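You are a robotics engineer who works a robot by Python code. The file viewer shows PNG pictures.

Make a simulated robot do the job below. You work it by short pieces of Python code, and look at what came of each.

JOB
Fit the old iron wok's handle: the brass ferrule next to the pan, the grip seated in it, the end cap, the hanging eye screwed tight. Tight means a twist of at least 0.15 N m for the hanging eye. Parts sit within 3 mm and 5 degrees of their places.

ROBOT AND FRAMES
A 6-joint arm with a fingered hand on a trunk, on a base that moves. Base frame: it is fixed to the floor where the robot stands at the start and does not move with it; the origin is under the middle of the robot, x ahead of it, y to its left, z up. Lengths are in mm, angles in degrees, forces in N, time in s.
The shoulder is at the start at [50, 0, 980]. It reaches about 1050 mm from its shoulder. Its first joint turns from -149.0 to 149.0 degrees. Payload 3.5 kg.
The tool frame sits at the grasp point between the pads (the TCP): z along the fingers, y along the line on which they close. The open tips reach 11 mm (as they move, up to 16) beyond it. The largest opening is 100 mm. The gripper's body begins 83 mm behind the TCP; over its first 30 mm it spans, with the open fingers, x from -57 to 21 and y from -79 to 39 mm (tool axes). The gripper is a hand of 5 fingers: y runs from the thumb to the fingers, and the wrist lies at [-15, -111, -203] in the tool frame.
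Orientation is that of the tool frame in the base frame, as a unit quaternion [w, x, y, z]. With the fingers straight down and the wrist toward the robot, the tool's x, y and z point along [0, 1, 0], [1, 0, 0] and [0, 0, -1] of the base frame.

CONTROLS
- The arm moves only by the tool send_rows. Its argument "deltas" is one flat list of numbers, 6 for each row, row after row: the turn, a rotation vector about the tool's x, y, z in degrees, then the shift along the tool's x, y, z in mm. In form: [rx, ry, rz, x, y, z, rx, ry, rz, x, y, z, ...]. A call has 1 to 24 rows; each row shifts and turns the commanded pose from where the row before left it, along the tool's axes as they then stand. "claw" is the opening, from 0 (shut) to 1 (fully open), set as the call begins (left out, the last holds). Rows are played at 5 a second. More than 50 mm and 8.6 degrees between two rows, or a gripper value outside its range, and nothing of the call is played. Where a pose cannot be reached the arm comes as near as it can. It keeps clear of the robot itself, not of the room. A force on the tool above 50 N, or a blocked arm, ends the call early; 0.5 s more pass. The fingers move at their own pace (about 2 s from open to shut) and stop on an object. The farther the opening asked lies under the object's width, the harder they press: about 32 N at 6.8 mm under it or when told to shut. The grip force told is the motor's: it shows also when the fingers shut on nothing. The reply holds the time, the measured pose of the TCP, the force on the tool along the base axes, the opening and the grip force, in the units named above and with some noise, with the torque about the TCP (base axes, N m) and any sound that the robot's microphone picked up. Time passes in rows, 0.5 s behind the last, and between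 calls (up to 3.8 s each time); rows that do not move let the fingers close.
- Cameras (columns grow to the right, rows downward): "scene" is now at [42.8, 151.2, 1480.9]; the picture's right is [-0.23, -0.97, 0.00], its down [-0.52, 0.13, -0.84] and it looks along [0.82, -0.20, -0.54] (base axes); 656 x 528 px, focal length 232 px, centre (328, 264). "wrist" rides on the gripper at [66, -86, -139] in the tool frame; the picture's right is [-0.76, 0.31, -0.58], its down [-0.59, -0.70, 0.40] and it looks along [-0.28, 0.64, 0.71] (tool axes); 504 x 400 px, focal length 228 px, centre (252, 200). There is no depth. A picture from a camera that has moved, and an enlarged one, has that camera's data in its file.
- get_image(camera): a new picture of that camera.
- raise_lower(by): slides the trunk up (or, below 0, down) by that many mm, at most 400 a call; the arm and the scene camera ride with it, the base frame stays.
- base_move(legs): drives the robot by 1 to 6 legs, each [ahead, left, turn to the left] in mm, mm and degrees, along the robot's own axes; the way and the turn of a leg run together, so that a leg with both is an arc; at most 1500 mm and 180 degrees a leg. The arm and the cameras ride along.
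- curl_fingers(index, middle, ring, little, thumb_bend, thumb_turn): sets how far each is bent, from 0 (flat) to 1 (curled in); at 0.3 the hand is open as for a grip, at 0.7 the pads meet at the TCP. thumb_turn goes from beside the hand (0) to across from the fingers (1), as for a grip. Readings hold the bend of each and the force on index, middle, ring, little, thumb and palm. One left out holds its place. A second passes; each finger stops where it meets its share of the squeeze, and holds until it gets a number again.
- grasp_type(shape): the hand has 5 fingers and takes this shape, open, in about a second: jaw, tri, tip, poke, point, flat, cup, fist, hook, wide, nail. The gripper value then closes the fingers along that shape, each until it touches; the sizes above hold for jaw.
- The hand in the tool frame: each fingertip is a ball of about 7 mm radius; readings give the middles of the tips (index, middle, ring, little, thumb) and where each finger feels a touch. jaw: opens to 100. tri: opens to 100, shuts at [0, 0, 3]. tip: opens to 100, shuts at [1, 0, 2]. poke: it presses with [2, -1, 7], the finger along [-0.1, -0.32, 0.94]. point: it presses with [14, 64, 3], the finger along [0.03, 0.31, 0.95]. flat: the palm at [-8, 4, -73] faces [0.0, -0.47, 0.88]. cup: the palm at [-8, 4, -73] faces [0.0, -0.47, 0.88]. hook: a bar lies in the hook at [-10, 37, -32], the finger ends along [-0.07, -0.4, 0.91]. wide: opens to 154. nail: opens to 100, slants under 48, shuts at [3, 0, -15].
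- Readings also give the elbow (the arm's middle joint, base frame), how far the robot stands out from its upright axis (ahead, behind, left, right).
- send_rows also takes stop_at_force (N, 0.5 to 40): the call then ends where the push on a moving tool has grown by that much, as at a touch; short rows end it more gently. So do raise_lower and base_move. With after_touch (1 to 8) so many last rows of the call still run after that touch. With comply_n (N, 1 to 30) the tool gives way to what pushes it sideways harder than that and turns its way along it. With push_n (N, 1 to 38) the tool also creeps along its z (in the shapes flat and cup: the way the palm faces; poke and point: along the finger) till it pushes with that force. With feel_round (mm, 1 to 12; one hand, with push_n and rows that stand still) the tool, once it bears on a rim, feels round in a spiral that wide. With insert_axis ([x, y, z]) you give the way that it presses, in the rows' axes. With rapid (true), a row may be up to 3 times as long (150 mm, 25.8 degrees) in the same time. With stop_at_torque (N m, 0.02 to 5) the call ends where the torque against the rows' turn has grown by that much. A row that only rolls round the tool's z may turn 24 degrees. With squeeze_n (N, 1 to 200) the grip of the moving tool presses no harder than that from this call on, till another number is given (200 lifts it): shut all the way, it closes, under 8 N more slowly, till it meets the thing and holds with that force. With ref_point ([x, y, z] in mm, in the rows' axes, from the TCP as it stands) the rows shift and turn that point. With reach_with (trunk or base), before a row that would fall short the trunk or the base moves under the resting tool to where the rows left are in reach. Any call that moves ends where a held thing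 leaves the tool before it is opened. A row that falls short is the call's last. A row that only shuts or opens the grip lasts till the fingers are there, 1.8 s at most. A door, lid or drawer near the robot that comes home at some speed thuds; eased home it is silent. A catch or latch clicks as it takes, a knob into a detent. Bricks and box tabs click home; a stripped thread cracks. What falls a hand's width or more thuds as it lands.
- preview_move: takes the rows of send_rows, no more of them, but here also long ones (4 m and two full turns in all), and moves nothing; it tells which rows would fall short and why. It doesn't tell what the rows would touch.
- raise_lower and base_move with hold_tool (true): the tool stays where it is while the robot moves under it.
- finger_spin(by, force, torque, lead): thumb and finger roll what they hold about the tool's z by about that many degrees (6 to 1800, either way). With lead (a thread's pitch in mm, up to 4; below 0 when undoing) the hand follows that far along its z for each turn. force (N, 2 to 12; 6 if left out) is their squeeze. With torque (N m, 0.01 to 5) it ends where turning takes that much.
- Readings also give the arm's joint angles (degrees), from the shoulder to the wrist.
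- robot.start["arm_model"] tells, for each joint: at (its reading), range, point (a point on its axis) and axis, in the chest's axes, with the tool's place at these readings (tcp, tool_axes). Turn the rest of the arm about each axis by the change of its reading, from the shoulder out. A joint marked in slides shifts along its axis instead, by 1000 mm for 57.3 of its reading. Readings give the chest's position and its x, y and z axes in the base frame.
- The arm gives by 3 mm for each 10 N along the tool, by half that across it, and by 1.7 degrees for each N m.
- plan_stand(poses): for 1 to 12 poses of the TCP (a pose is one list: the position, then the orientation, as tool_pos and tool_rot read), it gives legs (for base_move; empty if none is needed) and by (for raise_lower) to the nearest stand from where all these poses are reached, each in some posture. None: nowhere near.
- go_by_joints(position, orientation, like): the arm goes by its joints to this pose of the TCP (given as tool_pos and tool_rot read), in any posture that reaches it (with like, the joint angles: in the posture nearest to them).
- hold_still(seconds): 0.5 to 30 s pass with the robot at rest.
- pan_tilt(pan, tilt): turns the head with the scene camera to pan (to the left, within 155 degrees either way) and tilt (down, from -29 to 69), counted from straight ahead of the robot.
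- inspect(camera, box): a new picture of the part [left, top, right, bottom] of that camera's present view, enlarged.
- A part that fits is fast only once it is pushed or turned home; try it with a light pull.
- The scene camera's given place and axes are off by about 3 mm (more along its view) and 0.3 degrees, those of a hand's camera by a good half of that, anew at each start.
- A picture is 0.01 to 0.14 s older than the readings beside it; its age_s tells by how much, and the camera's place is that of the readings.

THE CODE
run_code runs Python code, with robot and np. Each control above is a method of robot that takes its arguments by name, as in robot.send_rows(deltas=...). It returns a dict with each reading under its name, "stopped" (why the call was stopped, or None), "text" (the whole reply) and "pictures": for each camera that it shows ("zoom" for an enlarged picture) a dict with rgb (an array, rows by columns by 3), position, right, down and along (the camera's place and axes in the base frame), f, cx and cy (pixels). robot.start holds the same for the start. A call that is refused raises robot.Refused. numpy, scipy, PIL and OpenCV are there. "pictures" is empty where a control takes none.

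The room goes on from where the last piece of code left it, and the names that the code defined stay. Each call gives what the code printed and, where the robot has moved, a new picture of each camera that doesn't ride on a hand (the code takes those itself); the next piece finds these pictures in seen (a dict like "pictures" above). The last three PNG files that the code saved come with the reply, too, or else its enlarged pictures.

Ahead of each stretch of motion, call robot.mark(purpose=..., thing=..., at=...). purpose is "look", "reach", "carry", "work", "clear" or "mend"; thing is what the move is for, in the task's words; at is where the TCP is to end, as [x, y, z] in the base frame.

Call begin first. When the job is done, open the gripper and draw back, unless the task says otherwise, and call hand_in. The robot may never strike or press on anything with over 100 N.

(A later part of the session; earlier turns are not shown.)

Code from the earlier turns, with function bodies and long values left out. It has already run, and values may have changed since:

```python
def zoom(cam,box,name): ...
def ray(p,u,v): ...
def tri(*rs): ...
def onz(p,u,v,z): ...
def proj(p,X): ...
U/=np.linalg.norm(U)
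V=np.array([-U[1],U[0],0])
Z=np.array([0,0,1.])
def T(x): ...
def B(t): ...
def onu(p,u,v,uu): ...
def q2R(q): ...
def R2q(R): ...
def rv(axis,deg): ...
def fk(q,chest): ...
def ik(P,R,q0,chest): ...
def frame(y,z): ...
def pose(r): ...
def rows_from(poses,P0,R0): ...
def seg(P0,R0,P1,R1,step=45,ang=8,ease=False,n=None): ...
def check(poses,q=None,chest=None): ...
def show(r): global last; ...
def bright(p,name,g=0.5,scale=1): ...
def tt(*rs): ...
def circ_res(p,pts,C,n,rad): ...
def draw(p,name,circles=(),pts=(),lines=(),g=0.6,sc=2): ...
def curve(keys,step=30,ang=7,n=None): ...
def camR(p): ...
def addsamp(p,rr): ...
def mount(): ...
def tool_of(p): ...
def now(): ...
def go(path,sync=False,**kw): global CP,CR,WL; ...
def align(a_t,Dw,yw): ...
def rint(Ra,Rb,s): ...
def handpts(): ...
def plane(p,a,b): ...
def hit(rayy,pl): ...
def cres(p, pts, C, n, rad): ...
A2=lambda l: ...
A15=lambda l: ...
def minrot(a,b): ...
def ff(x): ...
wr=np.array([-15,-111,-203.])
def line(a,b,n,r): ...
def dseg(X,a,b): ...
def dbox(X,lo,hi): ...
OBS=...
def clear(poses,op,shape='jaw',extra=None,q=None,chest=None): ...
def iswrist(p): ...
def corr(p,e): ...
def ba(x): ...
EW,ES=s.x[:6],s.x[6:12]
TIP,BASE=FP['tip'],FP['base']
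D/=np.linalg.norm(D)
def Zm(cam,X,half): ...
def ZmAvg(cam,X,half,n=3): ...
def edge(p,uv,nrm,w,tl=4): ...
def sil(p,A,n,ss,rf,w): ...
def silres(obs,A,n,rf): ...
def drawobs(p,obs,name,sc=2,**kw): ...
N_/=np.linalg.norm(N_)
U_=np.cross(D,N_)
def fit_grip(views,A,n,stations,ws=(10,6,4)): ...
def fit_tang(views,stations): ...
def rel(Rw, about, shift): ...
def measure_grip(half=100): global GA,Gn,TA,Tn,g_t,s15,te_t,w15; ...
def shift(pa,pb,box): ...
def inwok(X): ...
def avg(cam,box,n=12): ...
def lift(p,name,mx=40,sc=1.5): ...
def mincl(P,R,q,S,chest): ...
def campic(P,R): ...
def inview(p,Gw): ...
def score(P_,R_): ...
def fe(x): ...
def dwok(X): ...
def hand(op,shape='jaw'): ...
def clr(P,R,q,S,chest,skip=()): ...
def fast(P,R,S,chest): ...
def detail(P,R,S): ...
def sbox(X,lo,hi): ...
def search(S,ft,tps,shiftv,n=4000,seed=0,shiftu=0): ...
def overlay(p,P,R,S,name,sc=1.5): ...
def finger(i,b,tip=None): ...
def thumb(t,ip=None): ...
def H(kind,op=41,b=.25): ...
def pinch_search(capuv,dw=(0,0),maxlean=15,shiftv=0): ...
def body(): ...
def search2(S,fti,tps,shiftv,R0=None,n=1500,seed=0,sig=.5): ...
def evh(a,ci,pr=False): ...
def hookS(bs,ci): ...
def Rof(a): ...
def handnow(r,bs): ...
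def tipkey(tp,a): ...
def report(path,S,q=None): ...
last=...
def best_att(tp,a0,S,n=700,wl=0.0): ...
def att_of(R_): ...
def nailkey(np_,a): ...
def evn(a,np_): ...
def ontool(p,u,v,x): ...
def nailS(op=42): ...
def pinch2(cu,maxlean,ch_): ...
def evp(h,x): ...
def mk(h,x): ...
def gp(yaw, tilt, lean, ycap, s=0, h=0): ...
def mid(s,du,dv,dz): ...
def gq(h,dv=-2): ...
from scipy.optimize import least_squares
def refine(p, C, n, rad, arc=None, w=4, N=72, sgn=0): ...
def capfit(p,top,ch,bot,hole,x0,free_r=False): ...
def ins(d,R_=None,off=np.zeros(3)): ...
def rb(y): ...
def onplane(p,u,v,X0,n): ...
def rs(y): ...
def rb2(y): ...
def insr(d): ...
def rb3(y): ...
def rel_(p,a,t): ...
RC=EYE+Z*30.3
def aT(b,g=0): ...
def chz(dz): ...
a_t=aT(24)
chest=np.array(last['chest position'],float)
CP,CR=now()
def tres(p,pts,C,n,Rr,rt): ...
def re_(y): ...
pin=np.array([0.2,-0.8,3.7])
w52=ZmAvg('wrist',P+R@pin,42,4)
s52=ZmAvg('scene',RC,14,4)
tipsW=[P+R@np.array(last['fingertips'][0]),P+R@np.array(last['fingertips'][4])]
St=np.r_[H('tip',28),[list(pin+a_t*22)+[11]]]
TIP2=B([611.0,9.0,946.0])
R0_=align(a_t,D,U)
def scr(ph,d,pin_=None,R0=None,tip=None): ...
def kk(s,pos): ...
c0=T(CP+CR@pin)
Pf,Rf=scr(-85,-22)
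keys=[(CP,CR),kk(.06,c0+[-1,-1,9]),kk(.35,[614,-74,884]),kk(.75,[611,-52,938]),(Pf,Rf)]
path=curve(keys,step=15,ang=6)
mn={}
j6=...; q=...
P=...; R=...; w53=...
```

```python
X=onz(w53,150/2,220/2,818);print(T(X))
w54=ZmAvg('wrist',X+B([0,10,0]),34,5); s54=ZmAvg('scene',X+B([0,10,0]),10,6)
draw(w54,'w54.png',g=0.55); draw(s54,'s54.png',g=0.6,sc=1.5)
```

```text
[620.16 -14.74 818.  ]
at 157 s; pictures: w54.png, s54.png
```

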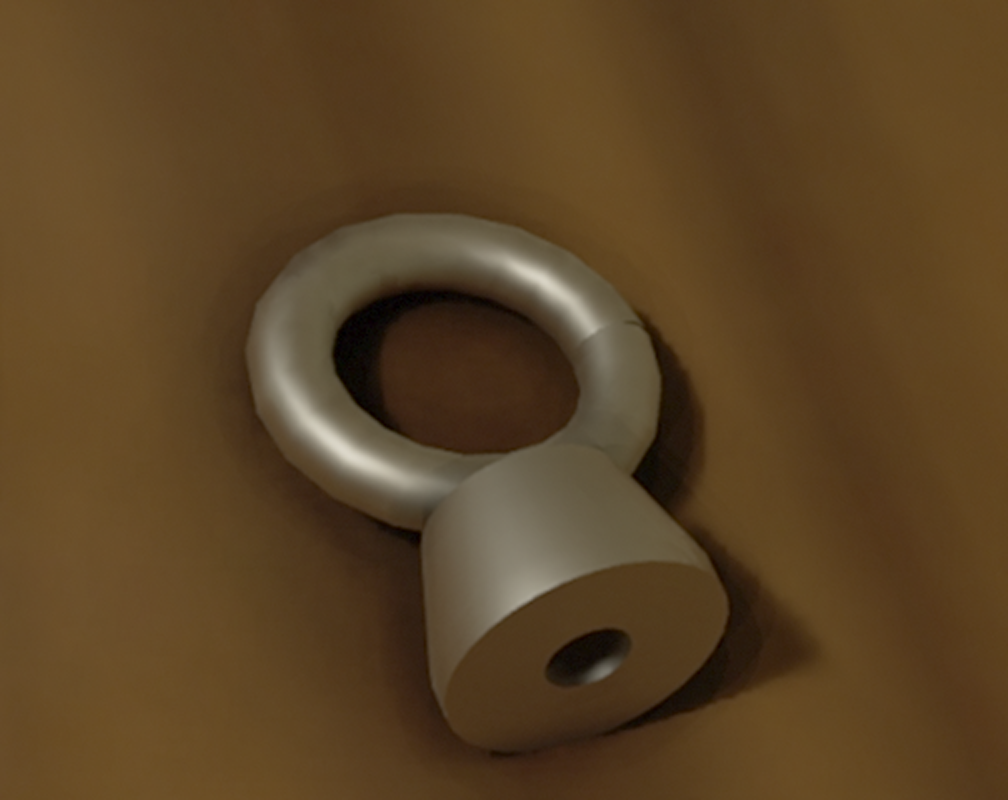

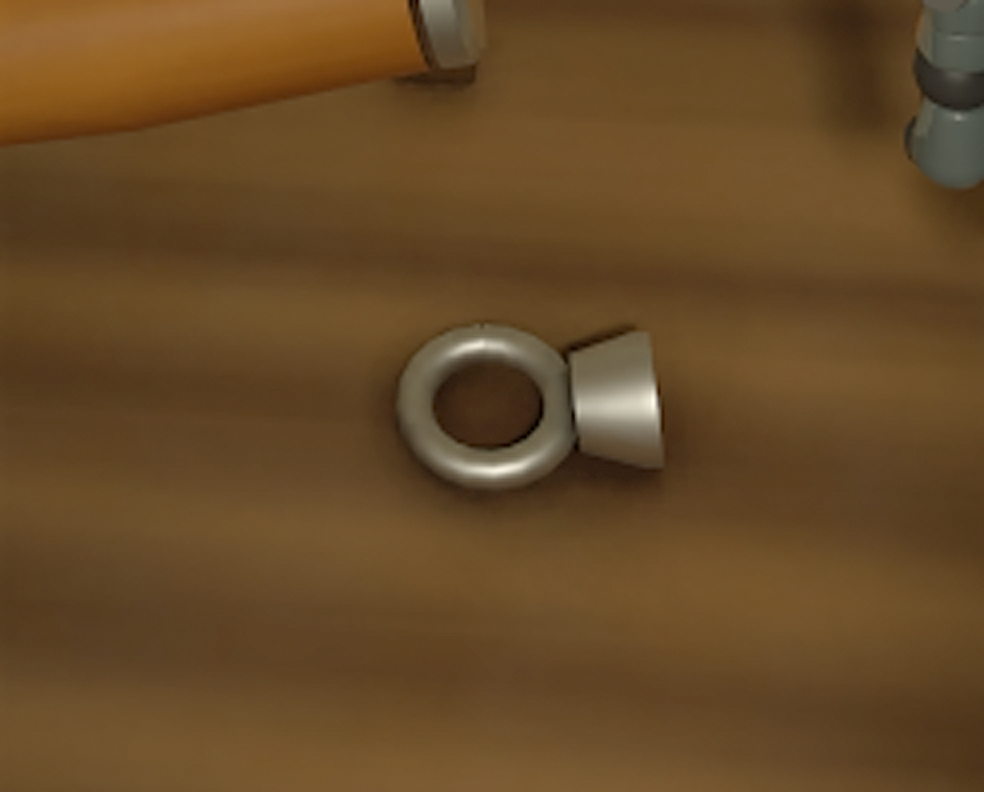

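```python
def eyeaxes(y):
    a=np.cos(y[4])*(np.cos(y[3])*U+np.sin(y[3])*V)+np.sin(y[4])*Z   # ring -> base
    h=np.cross(Z,a);h/=np.linalg.norm(h);n=np.cross(a,h);n=np.cos(y[5])*n+np.sin(y[5])*h
    return B(y[:3]),a,n
ringO=A2([(246,350),(258,300),(300,250),(360,220),(430,213),(500,222),(570,255),(635,312),(661,380),(655,440),(258,415),(300,475),(360,512),(410,529)])
ringI=A2([(333,350),(355,310),(420,290),(490,300),(550,338),(580,395),(565,428),(350,400),(400,438),(460,455)])
nb=A2([(445,700),(460,660),(510,610),(580,573),(650,561),(705,570),(728,605),(712,650),(660,705),(590,742),(510,753),(462,738)])
nh=A2([(545,670),(565,643),(600,628),(628,638),(620,665),(585,685),(557,686)])
nt=A2([(430,515),(470,475),(530,447),(575,443),(600,452)])
sO=A15([(397,405),(420,345),(485,324),(548,345),(420,462),(490,490),(550,470)]);sI=A15([(432,403),(487,360),(543,404),(490,447)])
def rl(y):
    Eb,a,n=eyeaxes(y);sh=s54['right']*y[6]+s54['down']*y[7]
    return np.r_[tres(w54,np.r_[ringO,ringI],Eb-a*y[8],n,13.06,3.26),cres(w54,nb,Eb,a,11.3),cres(w54,nt,Eb-a*13.2,a,8.05),cres(w54,nh,Eb,a,y[9]),
      tres(s54,np.r_[sO,sI],Eb-a*y[8]+sh,n,13.06,3.26)*.5,y[6]*.03,y[7]*.03]
s=least_squares(rl,[620,-20,819,np.radians(-90),np.radians(11),0,0,0,28.7,3],x_scale=[1,1,1,.05,.05,.05,1,1,1,.3],loss='soft_l1',f_scale=.15)
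print(s.x.round(2),np.degrees(s.x[3:6]),np.sqrt(np.mean(s.fun**2)))
Eb,ea,en=eyeaxes(s.x);lying=s.x.copy()
Sp=H('tip',16)
for lam in (0,):
  aP=np.array([-0.98,0,-0.19]);aP/=np.linalg.norm(aP)
  for back in (0,150):
    ch_=chest+B([-back,0,0])
    for br in ([20,85,0,5,0,-60,170],[20,85,0,5,0,-60,-170]):
      q=br;row=[]
      for th in range(0,131,15):
        wdir=np.cos(np.radians(th))*N_-np.sin(np.radians(th))*U_
        wt=wr-pin;wt=wt-aP*(wt@aP)
        R_=frame(wdir,D)@frame(wt,aP).T;P_=TIP2-D*7-R_@pin
        q,e=ik(P_,R_,q,ch_);c=clr(P_,R_,q,Sp,ch_,skip=('eye','tang'))
        row.append(f"{th}:{q[3]:.0f},{q[4]:.0f},{q[5]:.0f},{q[6]:.0f},{min(c,key=c.get)[:2]}{min(c.values()):.0f}")
      print(back,' | '.join(row))
```

```text
[618.55 -24.89 819.19  -1.6    0.18   0.04   1.54  -1.04  28.79   3.4 ] [-91.47  10.44   2.53] 0.22347752171684918
0 0:5,-25,-101,197,le-1 | 15:2,-28,-85,200,gr7 | 30:-1,-32,-69,206,gr7 | 45:-3,-41,-51,215,gr7 | 60:-5,-61,-33,236,gr7 | 75:-5,-106,-25,281,gr7 | 90:-4,-148,-35,322,gr7 | 105:-1,-167,-51,340,gr7 | 120:2,-177,-67,349,bo4
0 0:5,-25,-101,-163,le-1 | 15:2,-28,-85,-160,gr7 | 30:-1,-32,-69,-154,gr7 | 45:-3,-41,-51,-145,gr7 | 60:-5,-61,-33,-124,gr7 | 75:-5,-106,-25,-79,gr7 | 90:-4,-148,-35,-38,gr7 | 105:-1,-167,-51,-20,gr7 | 120:2,-177,-67,-11,bo4
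150 0:14,-25,-100,194,le0 | 15:11,-27,-85,197,gr7 | 30:7,-31,-69,202,gr7 | 45:5,-38,-51,209,gr7 | 60:3,-53,-34,224,gr7 | 75:3,-91,-22,263,gr7 | 90:4,-143,-26,315,gr7 | 105:6,-167,-41,338,gr7 | 120:8,-177,-58,348,bo3
150 0:14,-25,-100,-166,le0 | 15:11,-27,-85,-163,gr7 | 30:7,-31,-69,-158,gr7 | 45:5,-38,-51,-151,gr7 | 60:3,-53,-34,-136,gr7 | 75:3,-91,-22,-97,gr7 | 90:4,-143,-26,-45,gr7 | 105:6,-167,-41,-22,gr7 | 120:8,-177,-58,-12,bo3
at 157 s; pictures: none, as the robot has not moved
```

```python
def dcyl(X,a,b,r):
    d=(b-a)/np.linalg.norm(b-a);s=(X-a)@d;rad=np.linalg.norm(X-a-s[:,None]*d,axis=1)
    da=np.maximum(-s,s-np.linalg.norm(b-a));dr=rad-r
    return np.where((da<0)&(dr<0),np.maximum(da,dr),np.hypot(np.maximum(da,0),np.maximum(dr,0)))
OBS['cap']=lambda X:dcyl(X,T(TIP2+D*11),T(TIP2+D*45),16)
OBS['tang']=lambda X:dseg(X,T(TIP2+D*3),T(BASE))-3
OBS['eye']=lambda X:dseg(X,T(Eb-ea*8),T(Eb-ea*30))-14
pin=np.array([0.3,-1.2,3.3])
bias=B([-0.3,-1.2,0])   # wrist camera against the fingers
Npt=Eb-ea*10+bias
Rn_=Rof((-1.5,0,0));Pn_=Npt-Rn_@pin;print(T(Npt),T(Pn_))
Pp=Pn_+B([0,-12,22])
keys=[(CP,CR),(B([617,-52,868]),rint(CR,Rn_,.6)),(Pp,Rn_)]
path=curve(keys,step=15,ang=7)
report(path+seg(Pp,Rn_,Pn_,Rn_,step=8),H('tip',36))
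```

```text
[618.5  -16.26 817.38] [619.69 -16.59 820.68]
[633. -52. 887.] [ 39.   80.    4.2  42.  -72.  -67. ] {}
[636. -50. 881.] [ 37.   79.    3.2  39.  -65.  -61. ] {}
[638. -47. 873.] [ 35.   78.    2.2  36.  -59.  -54. ] {}
[640. -44. 866.] [ 33.   77.    1.4  31.  -52.  -46. ] {}
[642. -40. 858.] [ 31.   76.    0.8  25.  -46.  -37. ] {}
[643. -35. 848.] [ 27.   75.    0.3  16.  -41.  -24. ] {'eye': 22}
[645. -28. 839.] [ 24.   74.    0.1   5.  -37.   -8. ] {'tang': 19, 'eye': 13, 'cap': 24}
[645. -25. 833.] [ 24.   73.    0.2   5.  -36.   -8. ] {'tang': 17, 'eye': 9, 'cap': 21}
[645. -22. 828.] [ 23.   73.    0.3   5.  -36.   -7. ] {'tang': 15, 'board': 22, 'eye': 6, 'cap': 18}
[645. -19. 822.] [ 23.   72.    0.3   4.  -35.   -7. ] {'tang': 15, 'board': 16, 'eye': 4, 'cap': 15}
[645. -16. 817.] [ 22.   71.    0.4   4.  -34.   -6. ] {'tang': 16, 'board': 11, 'eye': 3, 'cap': 13}
at 157 s; pictures: none, as the robot has not moved
```

```python
robot.mark(purpose='look',thing='floor behind the robot',at=[float(a) for a in CP])
r=show(robot.pan_tilt(pan=155,tilt=60))
sb=corr(robot.get_image(camera='scene')['pictures']['scene'],ES)
c_=B([-130,8,0])
draw(sb,'sb.png',circles=[(np.array([0,0,0.]),Z,310),(c_,Z,310)],sc=1.6,g=0.7)
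```

```text
t 159.9 stop None T [615.64 -71.6  894.9 ] F(T) [-0.15  0.16 -0.1 ] tq [0.0, 0.01, -0.01] w 0.1 ff 8.0 q [39.6, 80.2, 0.0, 5.3, 43.2, -78.0, -71.7]
at 160 s; pictures: scene, sb.png
```

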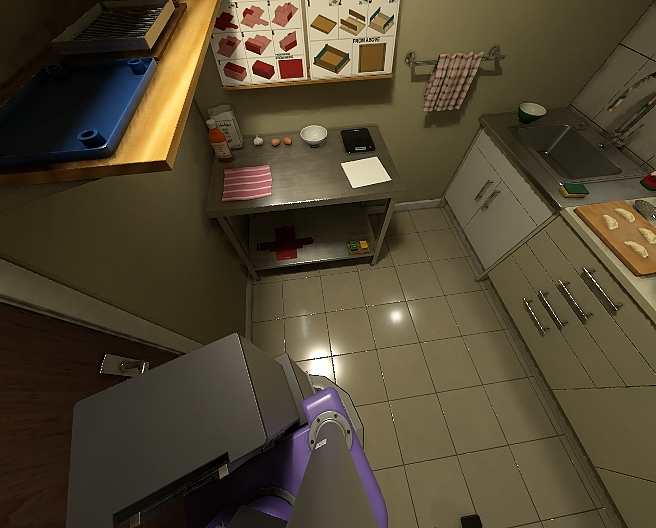

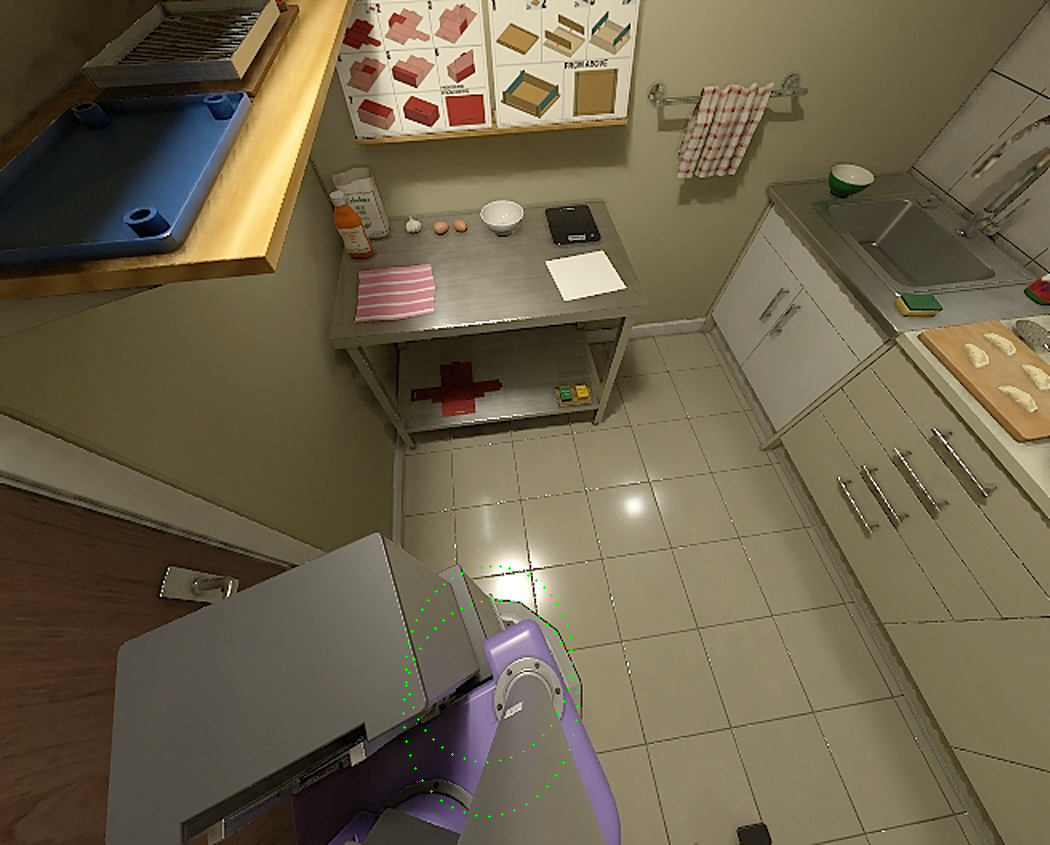

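```python
print(T(sb['position']))
for z in (1250,1300,1350,1400,1450):
    print(z,'column',[onz(sb,*p_,z)[:2].round() for p_ in [(237,334),(74,403),(263,457)]],[T(onz(sb,*p_,z))[:2].round() for p_ in [(237,334),(74,403)]])
for z in (1400,1450,1500,1550):
    print(z,'shelf',[T(onz(sb,*p_,z))[:2].round() for p_ in [(167,163),(0,178),(213,20)]])
for nm,p_ in [('handle plate',(115,365)),('bracket end',(0,208)),('frame',(100,320))]:
    print(nm,T(onplane(sb,*p_,B([0,-333,0]),V)))
print('handle',T(onplane(sb,143,367,B([0,-280,0]),V)))
```

```text
[-154.8   159.73 1644.05]
1250 column [array([-252.,   98.]), array([-257., -143.]), array([-79.,  89.])] [array([-270.,   20.]), array([-203., -212.])]
1300 column [array([-233.,  111.]), array([-237., -100.]), array([-82., 103.])] [array([-256.,   37.]), array([-197., -165.])]
1350 column [array([-214.,  123.]), array([-217.,  -56.]), array([-85., 117.])] [array([-241.,   55.]), array([-191., -118.])]
1400 column [array([-195.,  136.]), array([-197.,  -13.]), array([-87., 131.])] [array([-226.,   73.]), array([-185.,  -71.])]
1450 column [array([-176.,  149.]), array([-178.,   30.]), array([-90., 145.])] [array([-212.,   91.]), array([-179.,  -23.])]
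1400 shelf [array([-524.,  -55.]), array([-526., -309.]), array([-1229.,   -53.])]
1450 shelf [array([-448.,  -11.]), array([-450., -213.]), array([-1009.,   -10.])]
1500 shelf [array([-372.,   33.]), array([-374., -117.]), array([-789.,   34.])]
1550 shelf [array([-297.,   77.]), array([-298.,  -21.]), array([-569.,   78.])]
handle plate [-296.14 -333.   1052.78]
bracket end [-497.79 -333.   1366.37]
frame [-382.21 -333.   1129.07]
handle [-286.22 -280.   1033.38]
at 160 s; pictures: none, as the robot has not moved
```

```python
robot.mark(purpose='mend',thing='hanging eye',at=[float(a) for a in Pn_])
r=show(robot.pan_tilt(pan=-22,tilt=45))
mv=B([-130,10,0])
r=show(robot.base_move(legs=[[float(mv[0]),float(mv[1]),0]],hold_tool=True))
print(last['robot x, y, heading'],last['chest position'],last['chest axes'])
chest=np.array(last['chest position'],float)
CP,CR=now();print(T(CP))
w55=ZmAvg('wrist',Eb-ea*18,34,3); s55=ZmAvg('scene',Eb-ea*18+Z*45,22,4)
cc=[(Eb,ea,11.3),(Eb-ea*28.8,en,13.06)]
draw(w55,'w55.png',circles=cc,g=0.55); draw(s55,'s55.png',circles=cc+[(TIP2+D*11,D,13.2)],pts=[TIP2],g=0.6,sc=1.5)
```

```text
t 163.0 stop None T [615.77 -71.66 894.9 ] F(T) [ 0.3  -0.64  0.1 ] tq [-0.03, 0.01, 0.0] w 0.1 ff 7.2 q [39.6, 80.2, 0.0, 5.3, 43.2, -78.0, -71.7]
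t 166.3 stop None T [610.85 -73.7  895.  ] F(T) [ 0.15 -0.48  0.4 ] tq [0.01, 0.0, -0.01] w 0.1 ff 7.9 q [36.3, 82.0, 0.0, 12.4, 42.9, -77.0, -68.0]
[-128.1, 51.7, -0.4] [-123.8, 48.0, 1180.4] [[1.0, -0.0029, -0.0009], [0.0029, 1.0, 0.0003], [0.0009, -0.0003, 1.0]]
[610.84 -73.82 895.47]
at 166 s; pictures: scene, w55.png, s55.png
```

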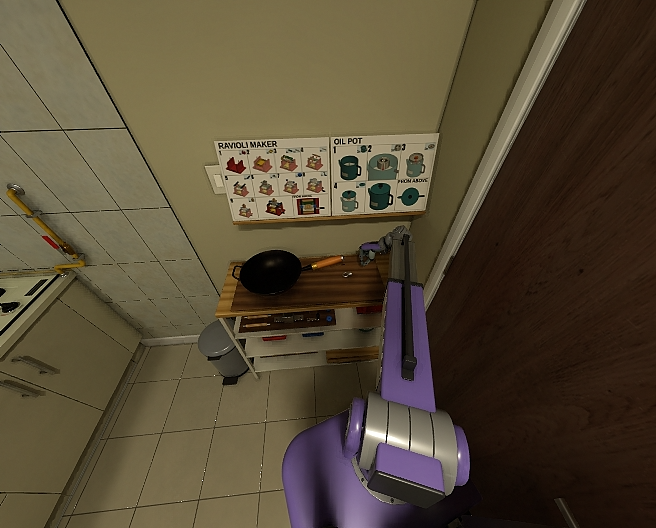

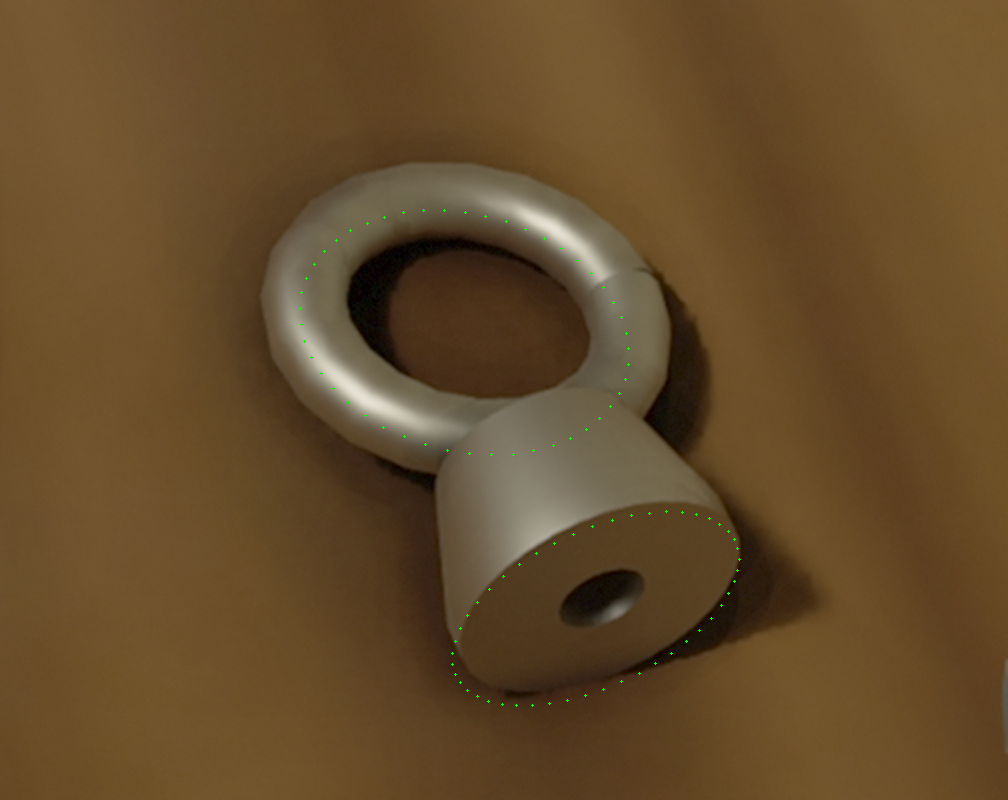

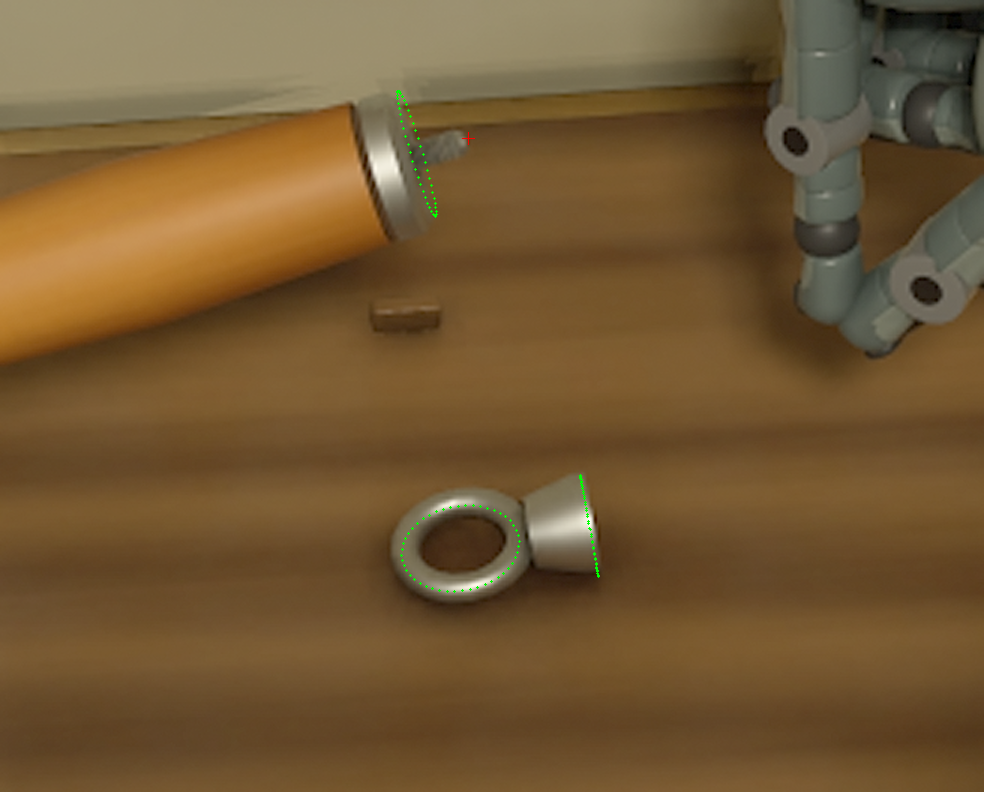

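```python
Pp=Pn_+B([0,-5,13])
keys=[(CP,CR),(B([616,-52,866]),rint(CR,Rn_,.6)),(Pp,Rn_)]
path=curve(keys,step=15,ang=7)
report(path[-3:],H('tip',36))
r=go(path,claw=0.34)
P,R=now();print(last['fingertips'])
w56=ZmAvg('wrist',Eb-ea*12+Z*5,44,4); s56=ZmAvg('scene',Eb-ea*12+Z*8,10,5)
tipsW=[P+R@np.array(last['fingertips'][0]),P+R@np.array(last['fingertips'][4])]
draw(w56,'w56.png',circles=cc,pts=tipsW,g=0.5); draw(s56,'s56.png',circles=cc,pts=tipsW,g=0.55,sc=1.5)
```

```text
[642. -36. 850.] [ 27.  78.   8.  20. -46. -29.] {'eye': 23}
[643. -29. 840.] [ 25.   77.    7.7  13.  -42.  -18. ] {'tang': 25, 'eye': 15}
[645. -21. 830.] [ 23.   76.    7.6   4.  -40.   -6. ] {'tang': 14, 'board': 24, 'eye': 7, 'cap': 17}
t 168.4 stop None T [620.91 -22.38 834.9 ] F(T) [0.07 0.12 0.2 ] tq [0.03, 0.03, 0.0] w 29.7 ff 0.2 q [22.5, 76.6, 0.0, 7.6, 3.7, -39.8, -6.1]
  tool [620.1  -23.15 835.61] cmd-meas [-0.41  1.56 -1.93] [ 0.04  0.1  -0.15]
[[0.6, 22.7, 3.2], [-8.4, -11.3, -33.2], [-23.3, -15.9, -40.6], [-32.7, -16.3, -49.5], [-0.1, -24.3, 2.4]]
at 168 s; pictures: scene, w56.png, s56.png
```

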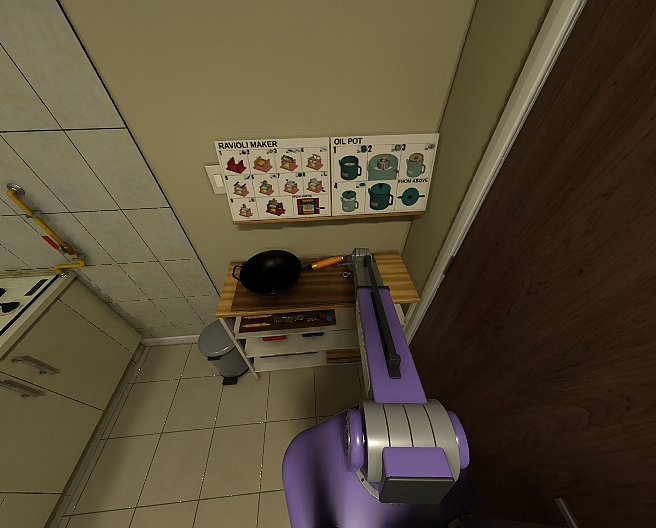

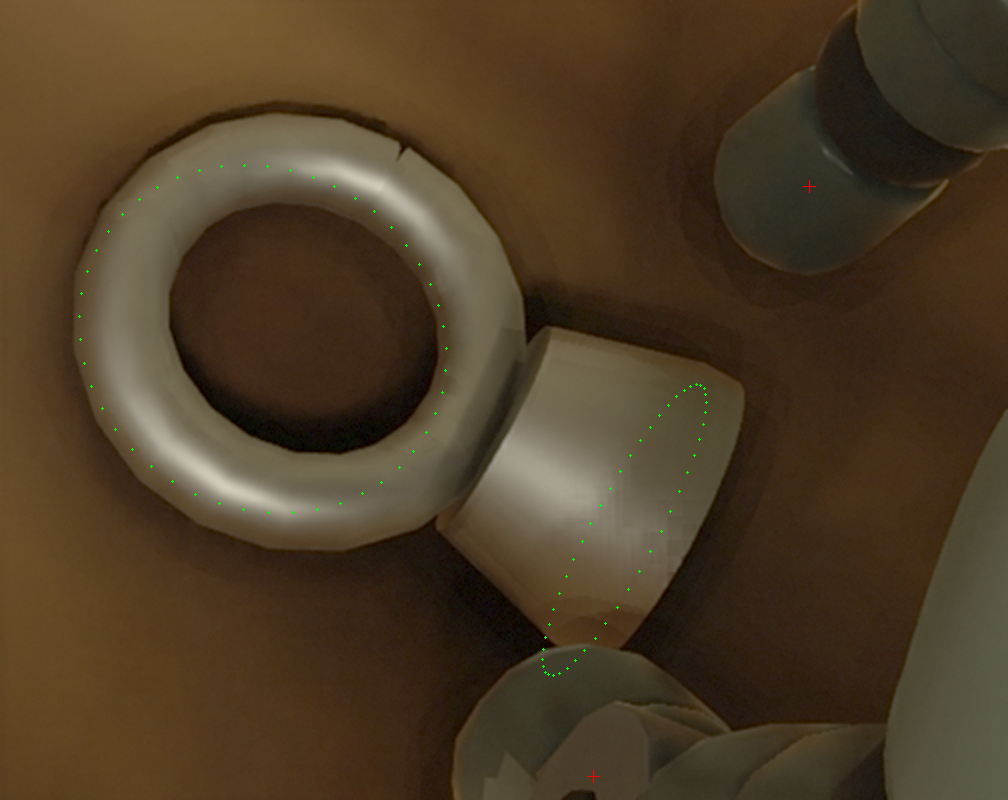

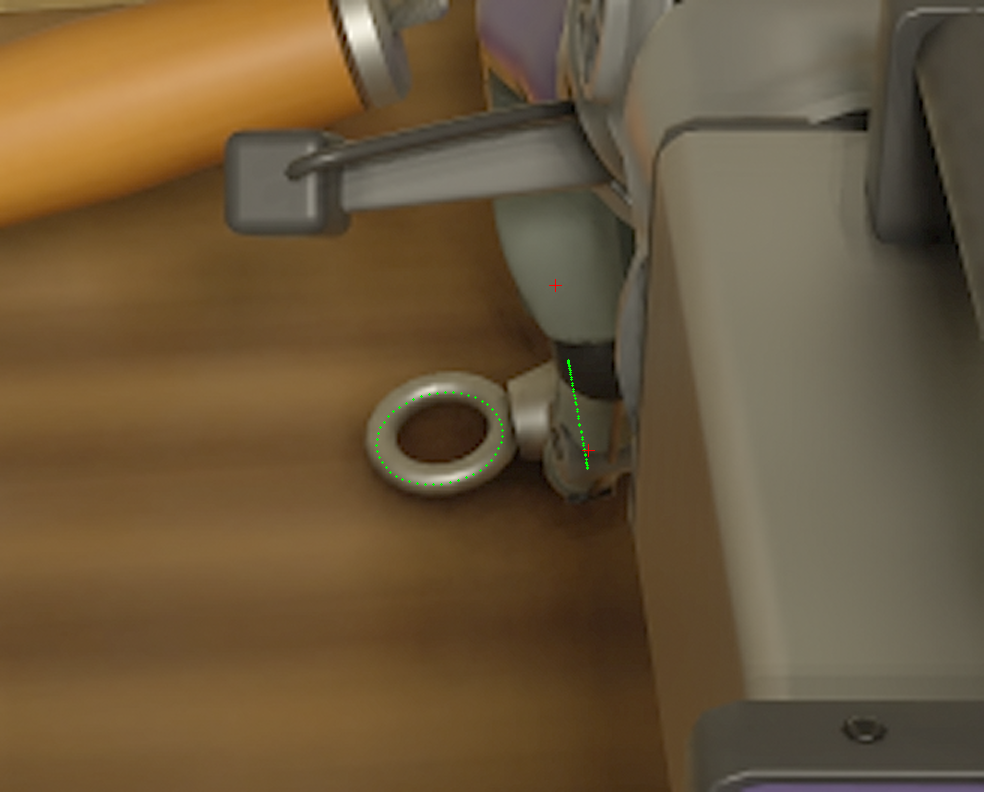

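```python
ringO=A2([(73,310),(97,215),(150,155),(215,120),(280,113),(345,121),(440,170),(495,230),(523,305),(85,400),(130,475),(195,525),(265,547),(345,549),(410,532)])
ringI=A2([(169,310),(183,250),(225,215),(280,203),(345,213),(405,255),(435,315),(436,375),(405,428),(340,452),(270,447),(205,405)])
nb=A2([(735,378),(745,400),(735,460),(705,530),(665,600),(628,645)])
nt=A2([(552,327),(535,345),(437,522)])
def rl(y,p=w56):
    Eb_,a,n=eyeaxes(y)
    return np.r_[tres(p,np.r_[ringO,ringI],Eb_-a*28.8,n,13.06,3.26),cres(p,nb,Eb_,a,11.3),cres(p,nt,Eb_-a*13.2,a,8.05),(y[4]-np.radians(10.8))*20,(y[5])*5]
s=least_squares(rl,lying[:6]+[1,-2,0,0,0,0],x_scale=[1,1,1,.05,.05,.05],loss='soft_l1',f_scale=.15)
print(s.x.round(2),np.degrees(s.x[3:6]),np.sqrt(np.mean(s.fun**2)))
Eb2,ea2,en2=eyeaxes(s.x)
print('pinch point in tool',R.T@(Eb2-ea2*10-P),'axis',R.T@ea2)
draw(w56,'w56o.png',circles=[(Eb2,ea2,11.3),(Eb2-ea2*13.2,ea2,8.05),(Eb2-ea2*28.8,en2,13.06)],g=0.5)
```

```text
[619.43 -26.51 821.64  -1.59   0.18   0.04] [-91.28  10.32   2.42] 0.19783213354430926
pinch point in tool [ 6.49 -0.65 15.75] axis [-0.98  0.01 -0.18]
at 168 s; pictures: w56o.png
```

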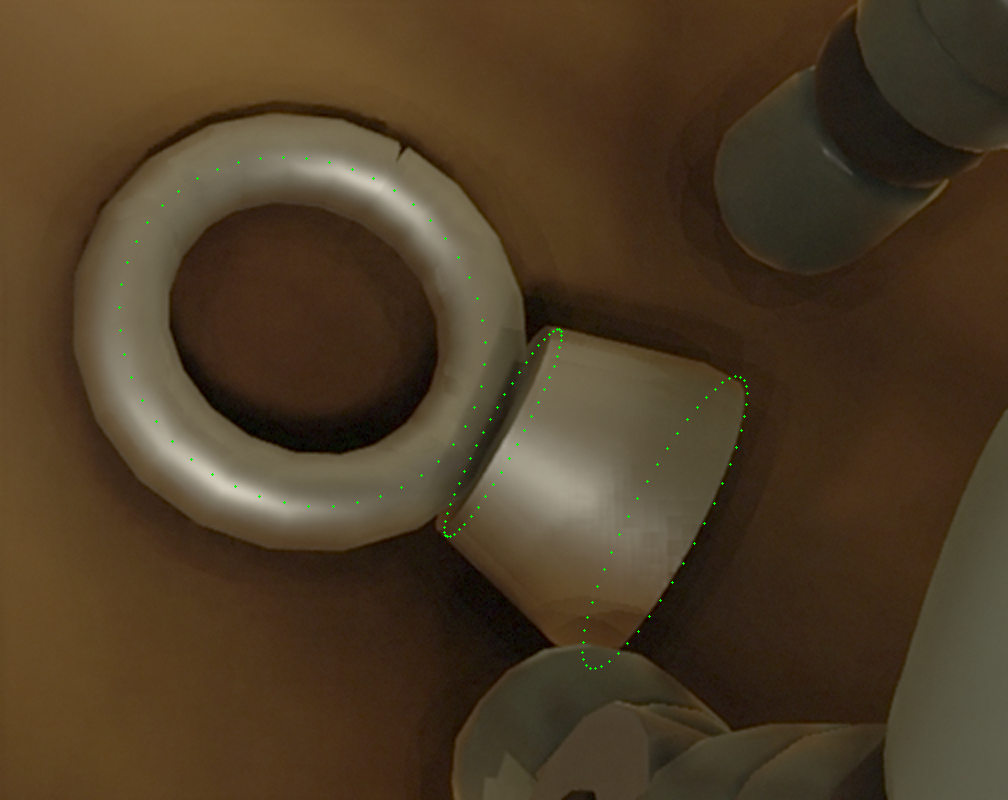

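```python
path=[(Pn_+B([0.3,dv,h]),Rn_) for dv,h in [(-2.5,8),(-0.5,4),(0,2),(0,0.5),(0,-1),(0,-2),(0,-3),(0,-4)]]
r=go(path,stop_at_force=2)
P,R=now();print(last['fingertips'],last['finger forces'])
w57=ZmAvg('wrist',P+R@(pin+[6,0,0]),44,4)
tipsW=[P+R@np.array(last['fingertips'][0]),P+R@np.array(last['fingertips'][4])]
print([T(t) for t in tipsW])
aP=R.T@ea2;nP=R.T@en2
def eyec(P,R,pin_,a,n): 
    b=P+R@(pin_+10*a);return [(b,R@a,11.3),(b-R@a*13.6,R@a,8.05),(b-R@a*28.8,R@n,13.06)]
draw(w57,'w57.png',circles=eyec(P,R,pin+[0.8,0.1,0.2],aP,nP),pts=tipsW,g=0.5)
```

```text
t 170.1 stop stopped in row 6: the force on the tool changed by as much as was asked; the commanded pose now lies on the row's line, as far along as the tool got T [621.36 -16.38 822.2 ] F(T) [-0.36  0.83  0.  ] tq [0.03, 0.03, 0.02] w 29.8 ff 0.0 q [22.0, 75.5, 0.0, 7.8, 3.4, -38.6, -5.5]
  | stopped in row 6: the force on the tool changed by as much as was asked; the commanded pose now lies on the row's line, as far along as the tool got
  tool [620.92 -17.24 821.83] cmd-meas [0. 0. 0.] [0. 0. 0.]
[[0.6, 22.7, 3.2], [-8.4, -11.3, -33.2], [-23.3, -15.9, -40.6], [-32.7, -16.3, -49.5], [-0.1, -24.3, 2.4]] [0.1, 0.0, 0.0, 0.0, 0.2, 0.0]
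[array([643.62, -17.26, 818.6 ]), array([596.62, -16.69, 819.47])]
at 170 s; pictures: scene, w57.png
```

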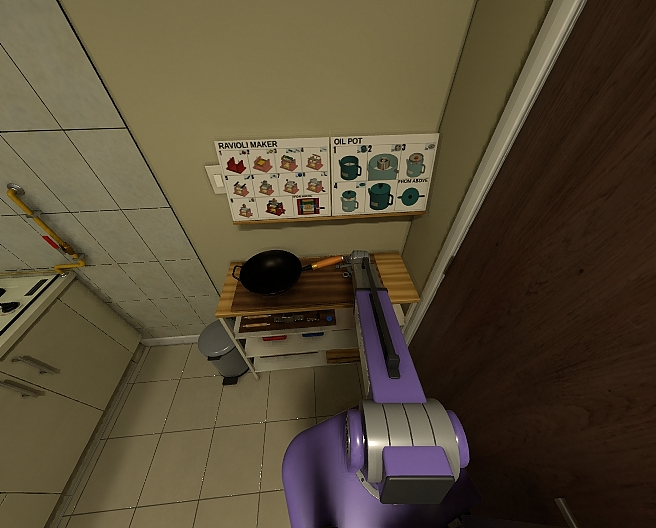

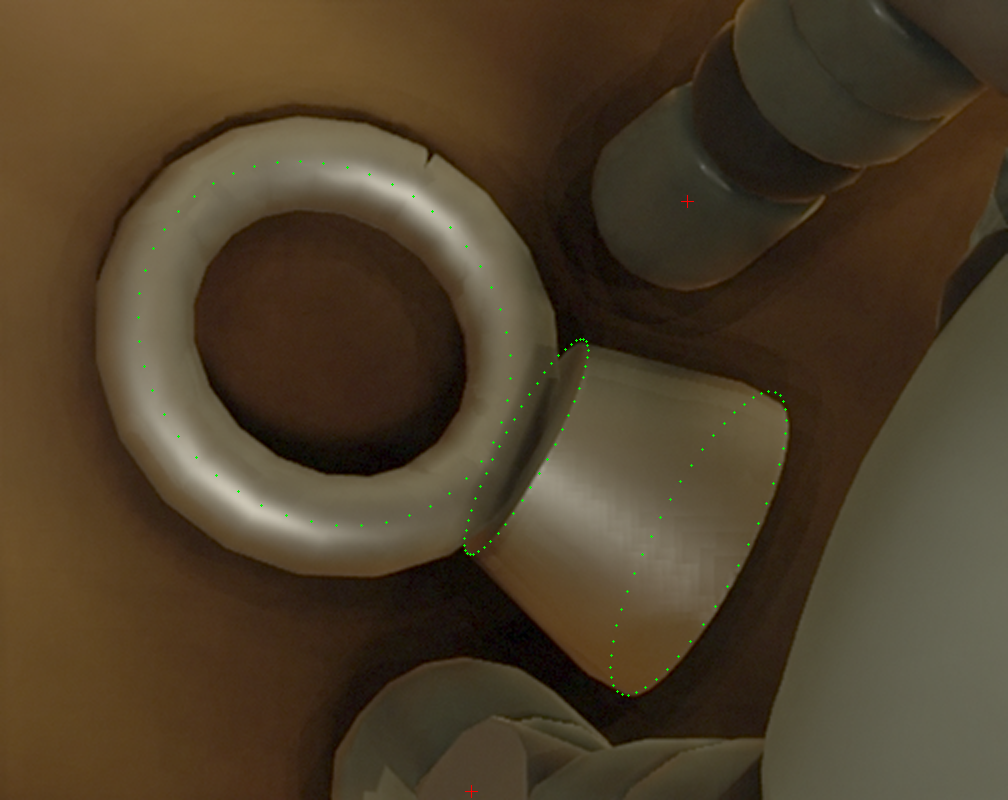

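```python
CR=Rn_
r=go([(CP,CR)]*3,sync=True,claw=0,squeeze_n=6,push_n=1.5)
P,R=now();print(last['fingertips'],last['finger forces'])
w58=ZmAvg('wrist',P+R@(pin+[6,0,0]),44,4)
tipsW=[P+R@np.array(last['fingertips'][0]),P+R@np.array(last['fingertips'][4])]
print([T(t) for t in tipsW])
draw(w58,'w58.png',circles=eyec(P,R,pin+[0.8,0.1,0.2],aP,nP),pts=tipsW,g=0.5)
```

```text
t 172.1 stop None T [620.95 -16.71 821.5 ] F(T) [-0.06 -1.17  0.7 ] tq [0.02, 0.05, 0.01] w 22.7 ff 2.7 q [22.1, 75.5, 0.0, 7.8, 3.4, -38.6, -5.6]
  | mean force: [0.17, 0.03, 0.79]
  | touch: [[-1.1, 9.9, 2.9], -, -, -, [-0.3, -11.0, 5.1]]
  tool [620.26 -16.78 822.02] cmd-meas [ 0.66 -0.46 -0.18] [-0.01  0.01  0.02]
[[1.1, 14.5, 2.9], [-8.4, -14.7, -40.7], [-24.1, -18.5, -47.2], [-31.5, -17.3, -56.9], [-1.0, -15.1, 2.3]] [2.4, 0.0, 0.1, 0.0, 3.5, 0.0]
[array([634.79, -16.05, 819.11]), array([605.14, -17.39, 819.72])]
at 172 s; pictures: scene, w58.png
```

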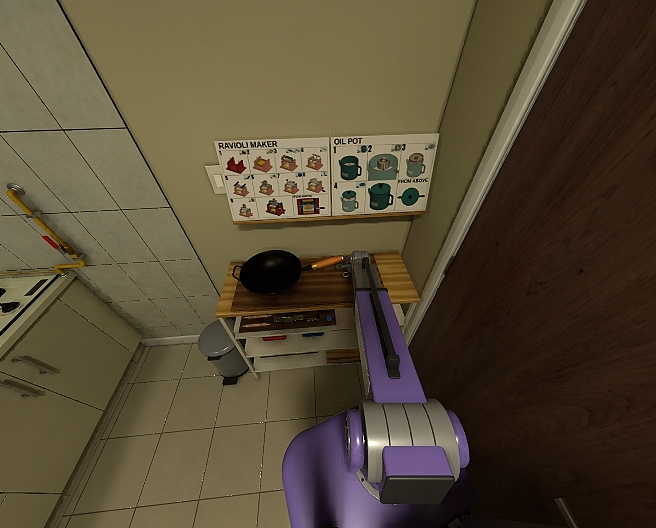

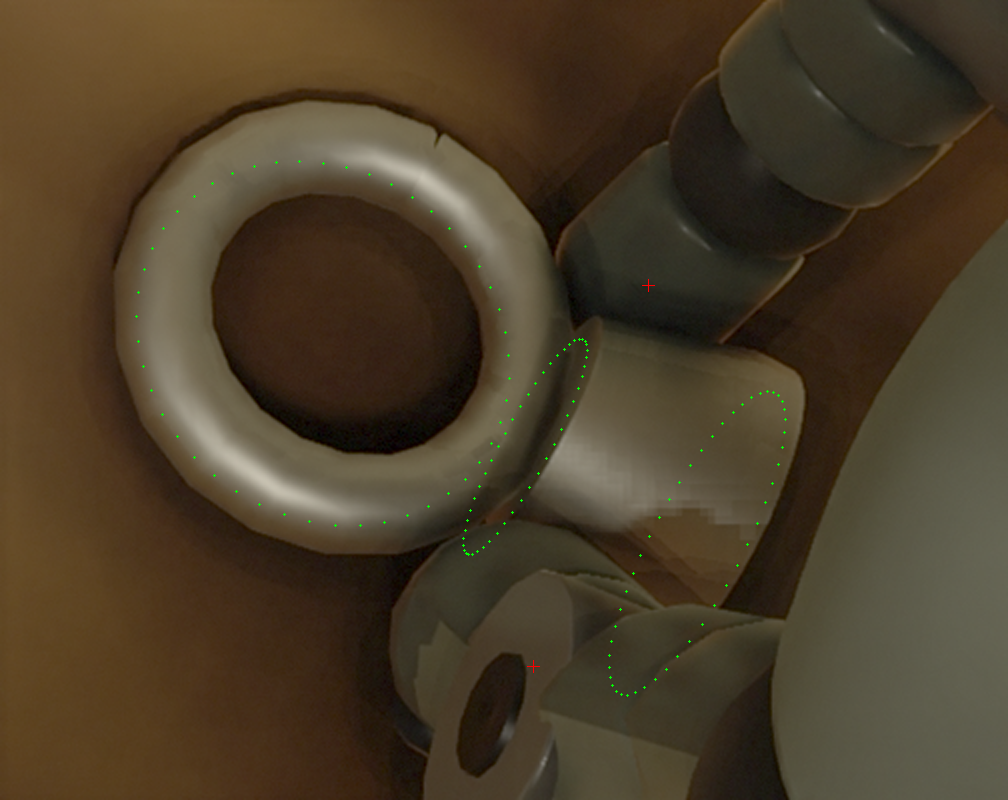

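```python
robot.mark(purpose='carry',thing='hanging eye',at=[float(a) for a in TIP2-D*10])
P0=CP.copy();CR=Rn_
r=go([(P0,Rn_),(P0+Z*1,Rn_),(P0+B([0,-1,5]),Rn_),(P0+B([0,-5,11]),Rn_)])
P,R=now();print(last['fingertips'],last['finger forces'])
w59=ZmAvg('wrist',P+R@(pin+[6,0,0]),44,4)
tipsW=[P+R@np.array(last['fingertips'][0]),P+R@np.array(last['fingertips'][4])]
draw(w59,'w59.png',circles=eyec(P,R,pin+[0.8,0.1,0.2],aP,nP),pts=tipsW,g=0.5)
```

```text
t 173.3 stop None T [619.84 -21.97 832.2 ] F(T) [-0.48 -0.15  0.1 ] tq [-0.01, 0.02, 0.02] w 23.0 ff 3.1 q [22.5, 76.5, 0.0, 7.6, 3.8, -39.6, -6.2]
  | touch: [[-0.7, 10.2, 3.4], -, -, -, [-2.7, -8.5, 2.6]]
  tool [619.03 -21.98 832.84] cmd-meas [1.23 0.2  0.18] [-0.07  0.11  0.01]
[[1.1, 14.5, 2.9], [-7.9, -14.6, -41.9], [-24.1, -18.5, -47.2], [-31.5, -17.3, -56.9], [-1.0, -15.1, 2.3]] [2.3, 0.0, 0.0, 0.0, 2.2, 0.1]
at 173 s; pictures: scene, w59.png
```

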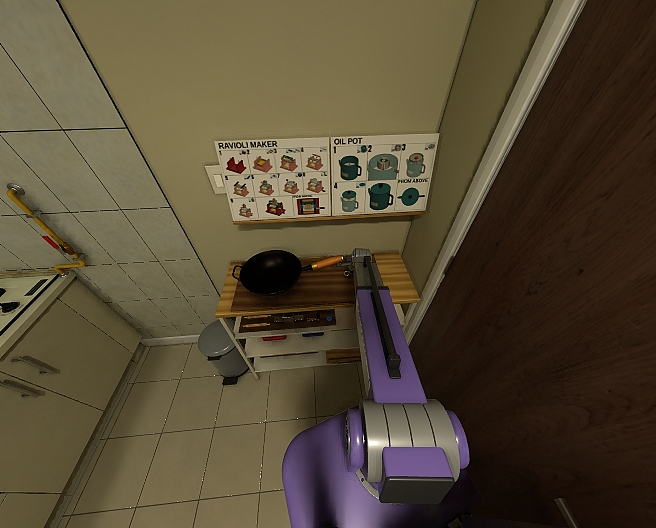

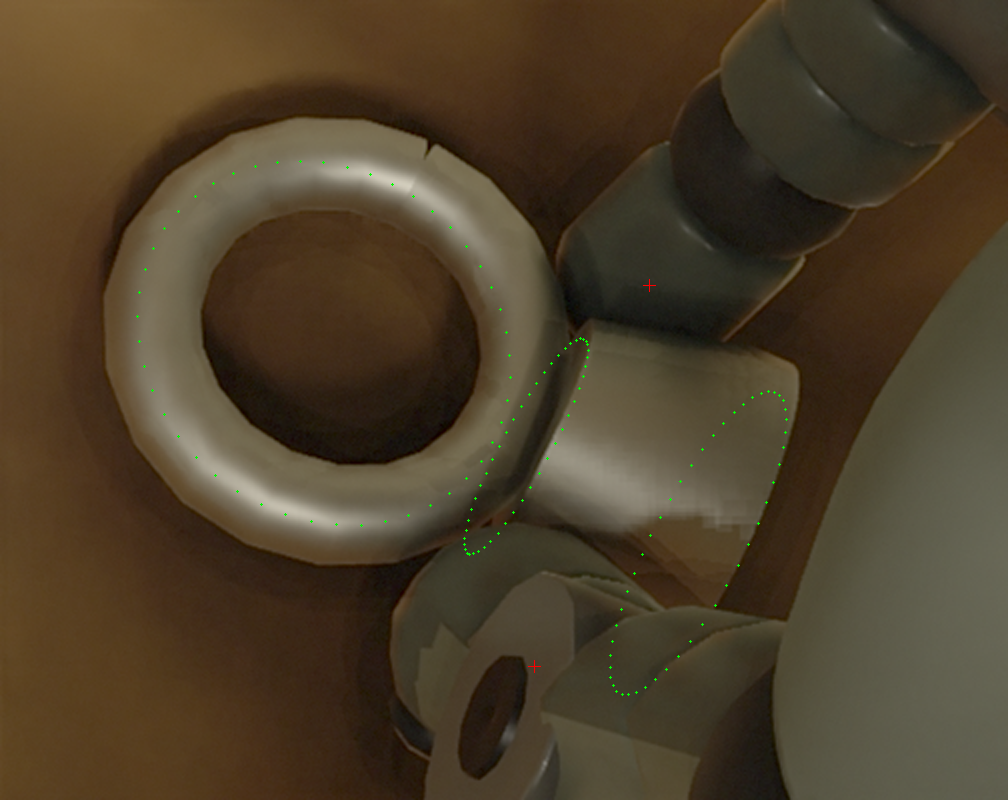

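```python
r=go([(CP,CR)]*4,claw=0,squeeze_n=10)
P,R=now();print(last['fingertips'],last['finger forces'],last['bend'])
w60=ZmAvg('wrist',P+R@(pin+[6,0,0]),44,4)
tipsW=[P+R@np.array(last['fingertips'][0]),P+R@np.array(last['fingertips'][4])]
draw(w60,'w60.png',circles=eyec(P,R,pin+[0.8,0.1,0.2],aP,nP),pts=tipsW,g=0.5)
```

```text
t 174.1 stop None T [619.84 -21.97 832.3 ] F(T) [ 0.7   0.11 -0.9 ] tq [-0.01, -0.02, 0.0] w 20.9 ff 4.4 q [22.5, 76.5, 0.0, 7.6, 3.7, -39.6, -6.2]
  | mean force: [-0.07, 0.08, -0.08]
  | touch: [[-1.4, 9.8, 3.3], -, -, -, [-1.4, -9.3, 2.6]]
  tool [619.18 -21.99 832.97] cmd-meas [1.08 0.21 0.04] [-0.04  0.12 -0.  ]
[[1.1, 14.5, 2.9], [-8.0, -14.1, -43.6], [-23.4, -19.0, -51.0], [-31.8, -18.2, -58.3], [-1.0, -15.1, 2.3]] [3.3, 0.0, 0.1, 0.0, 3.1, 0.0] [0.64, 0.99, 0.99, 1.0, 0.64, 1.0]
at 174 s; pictures: scene, w60.png
```

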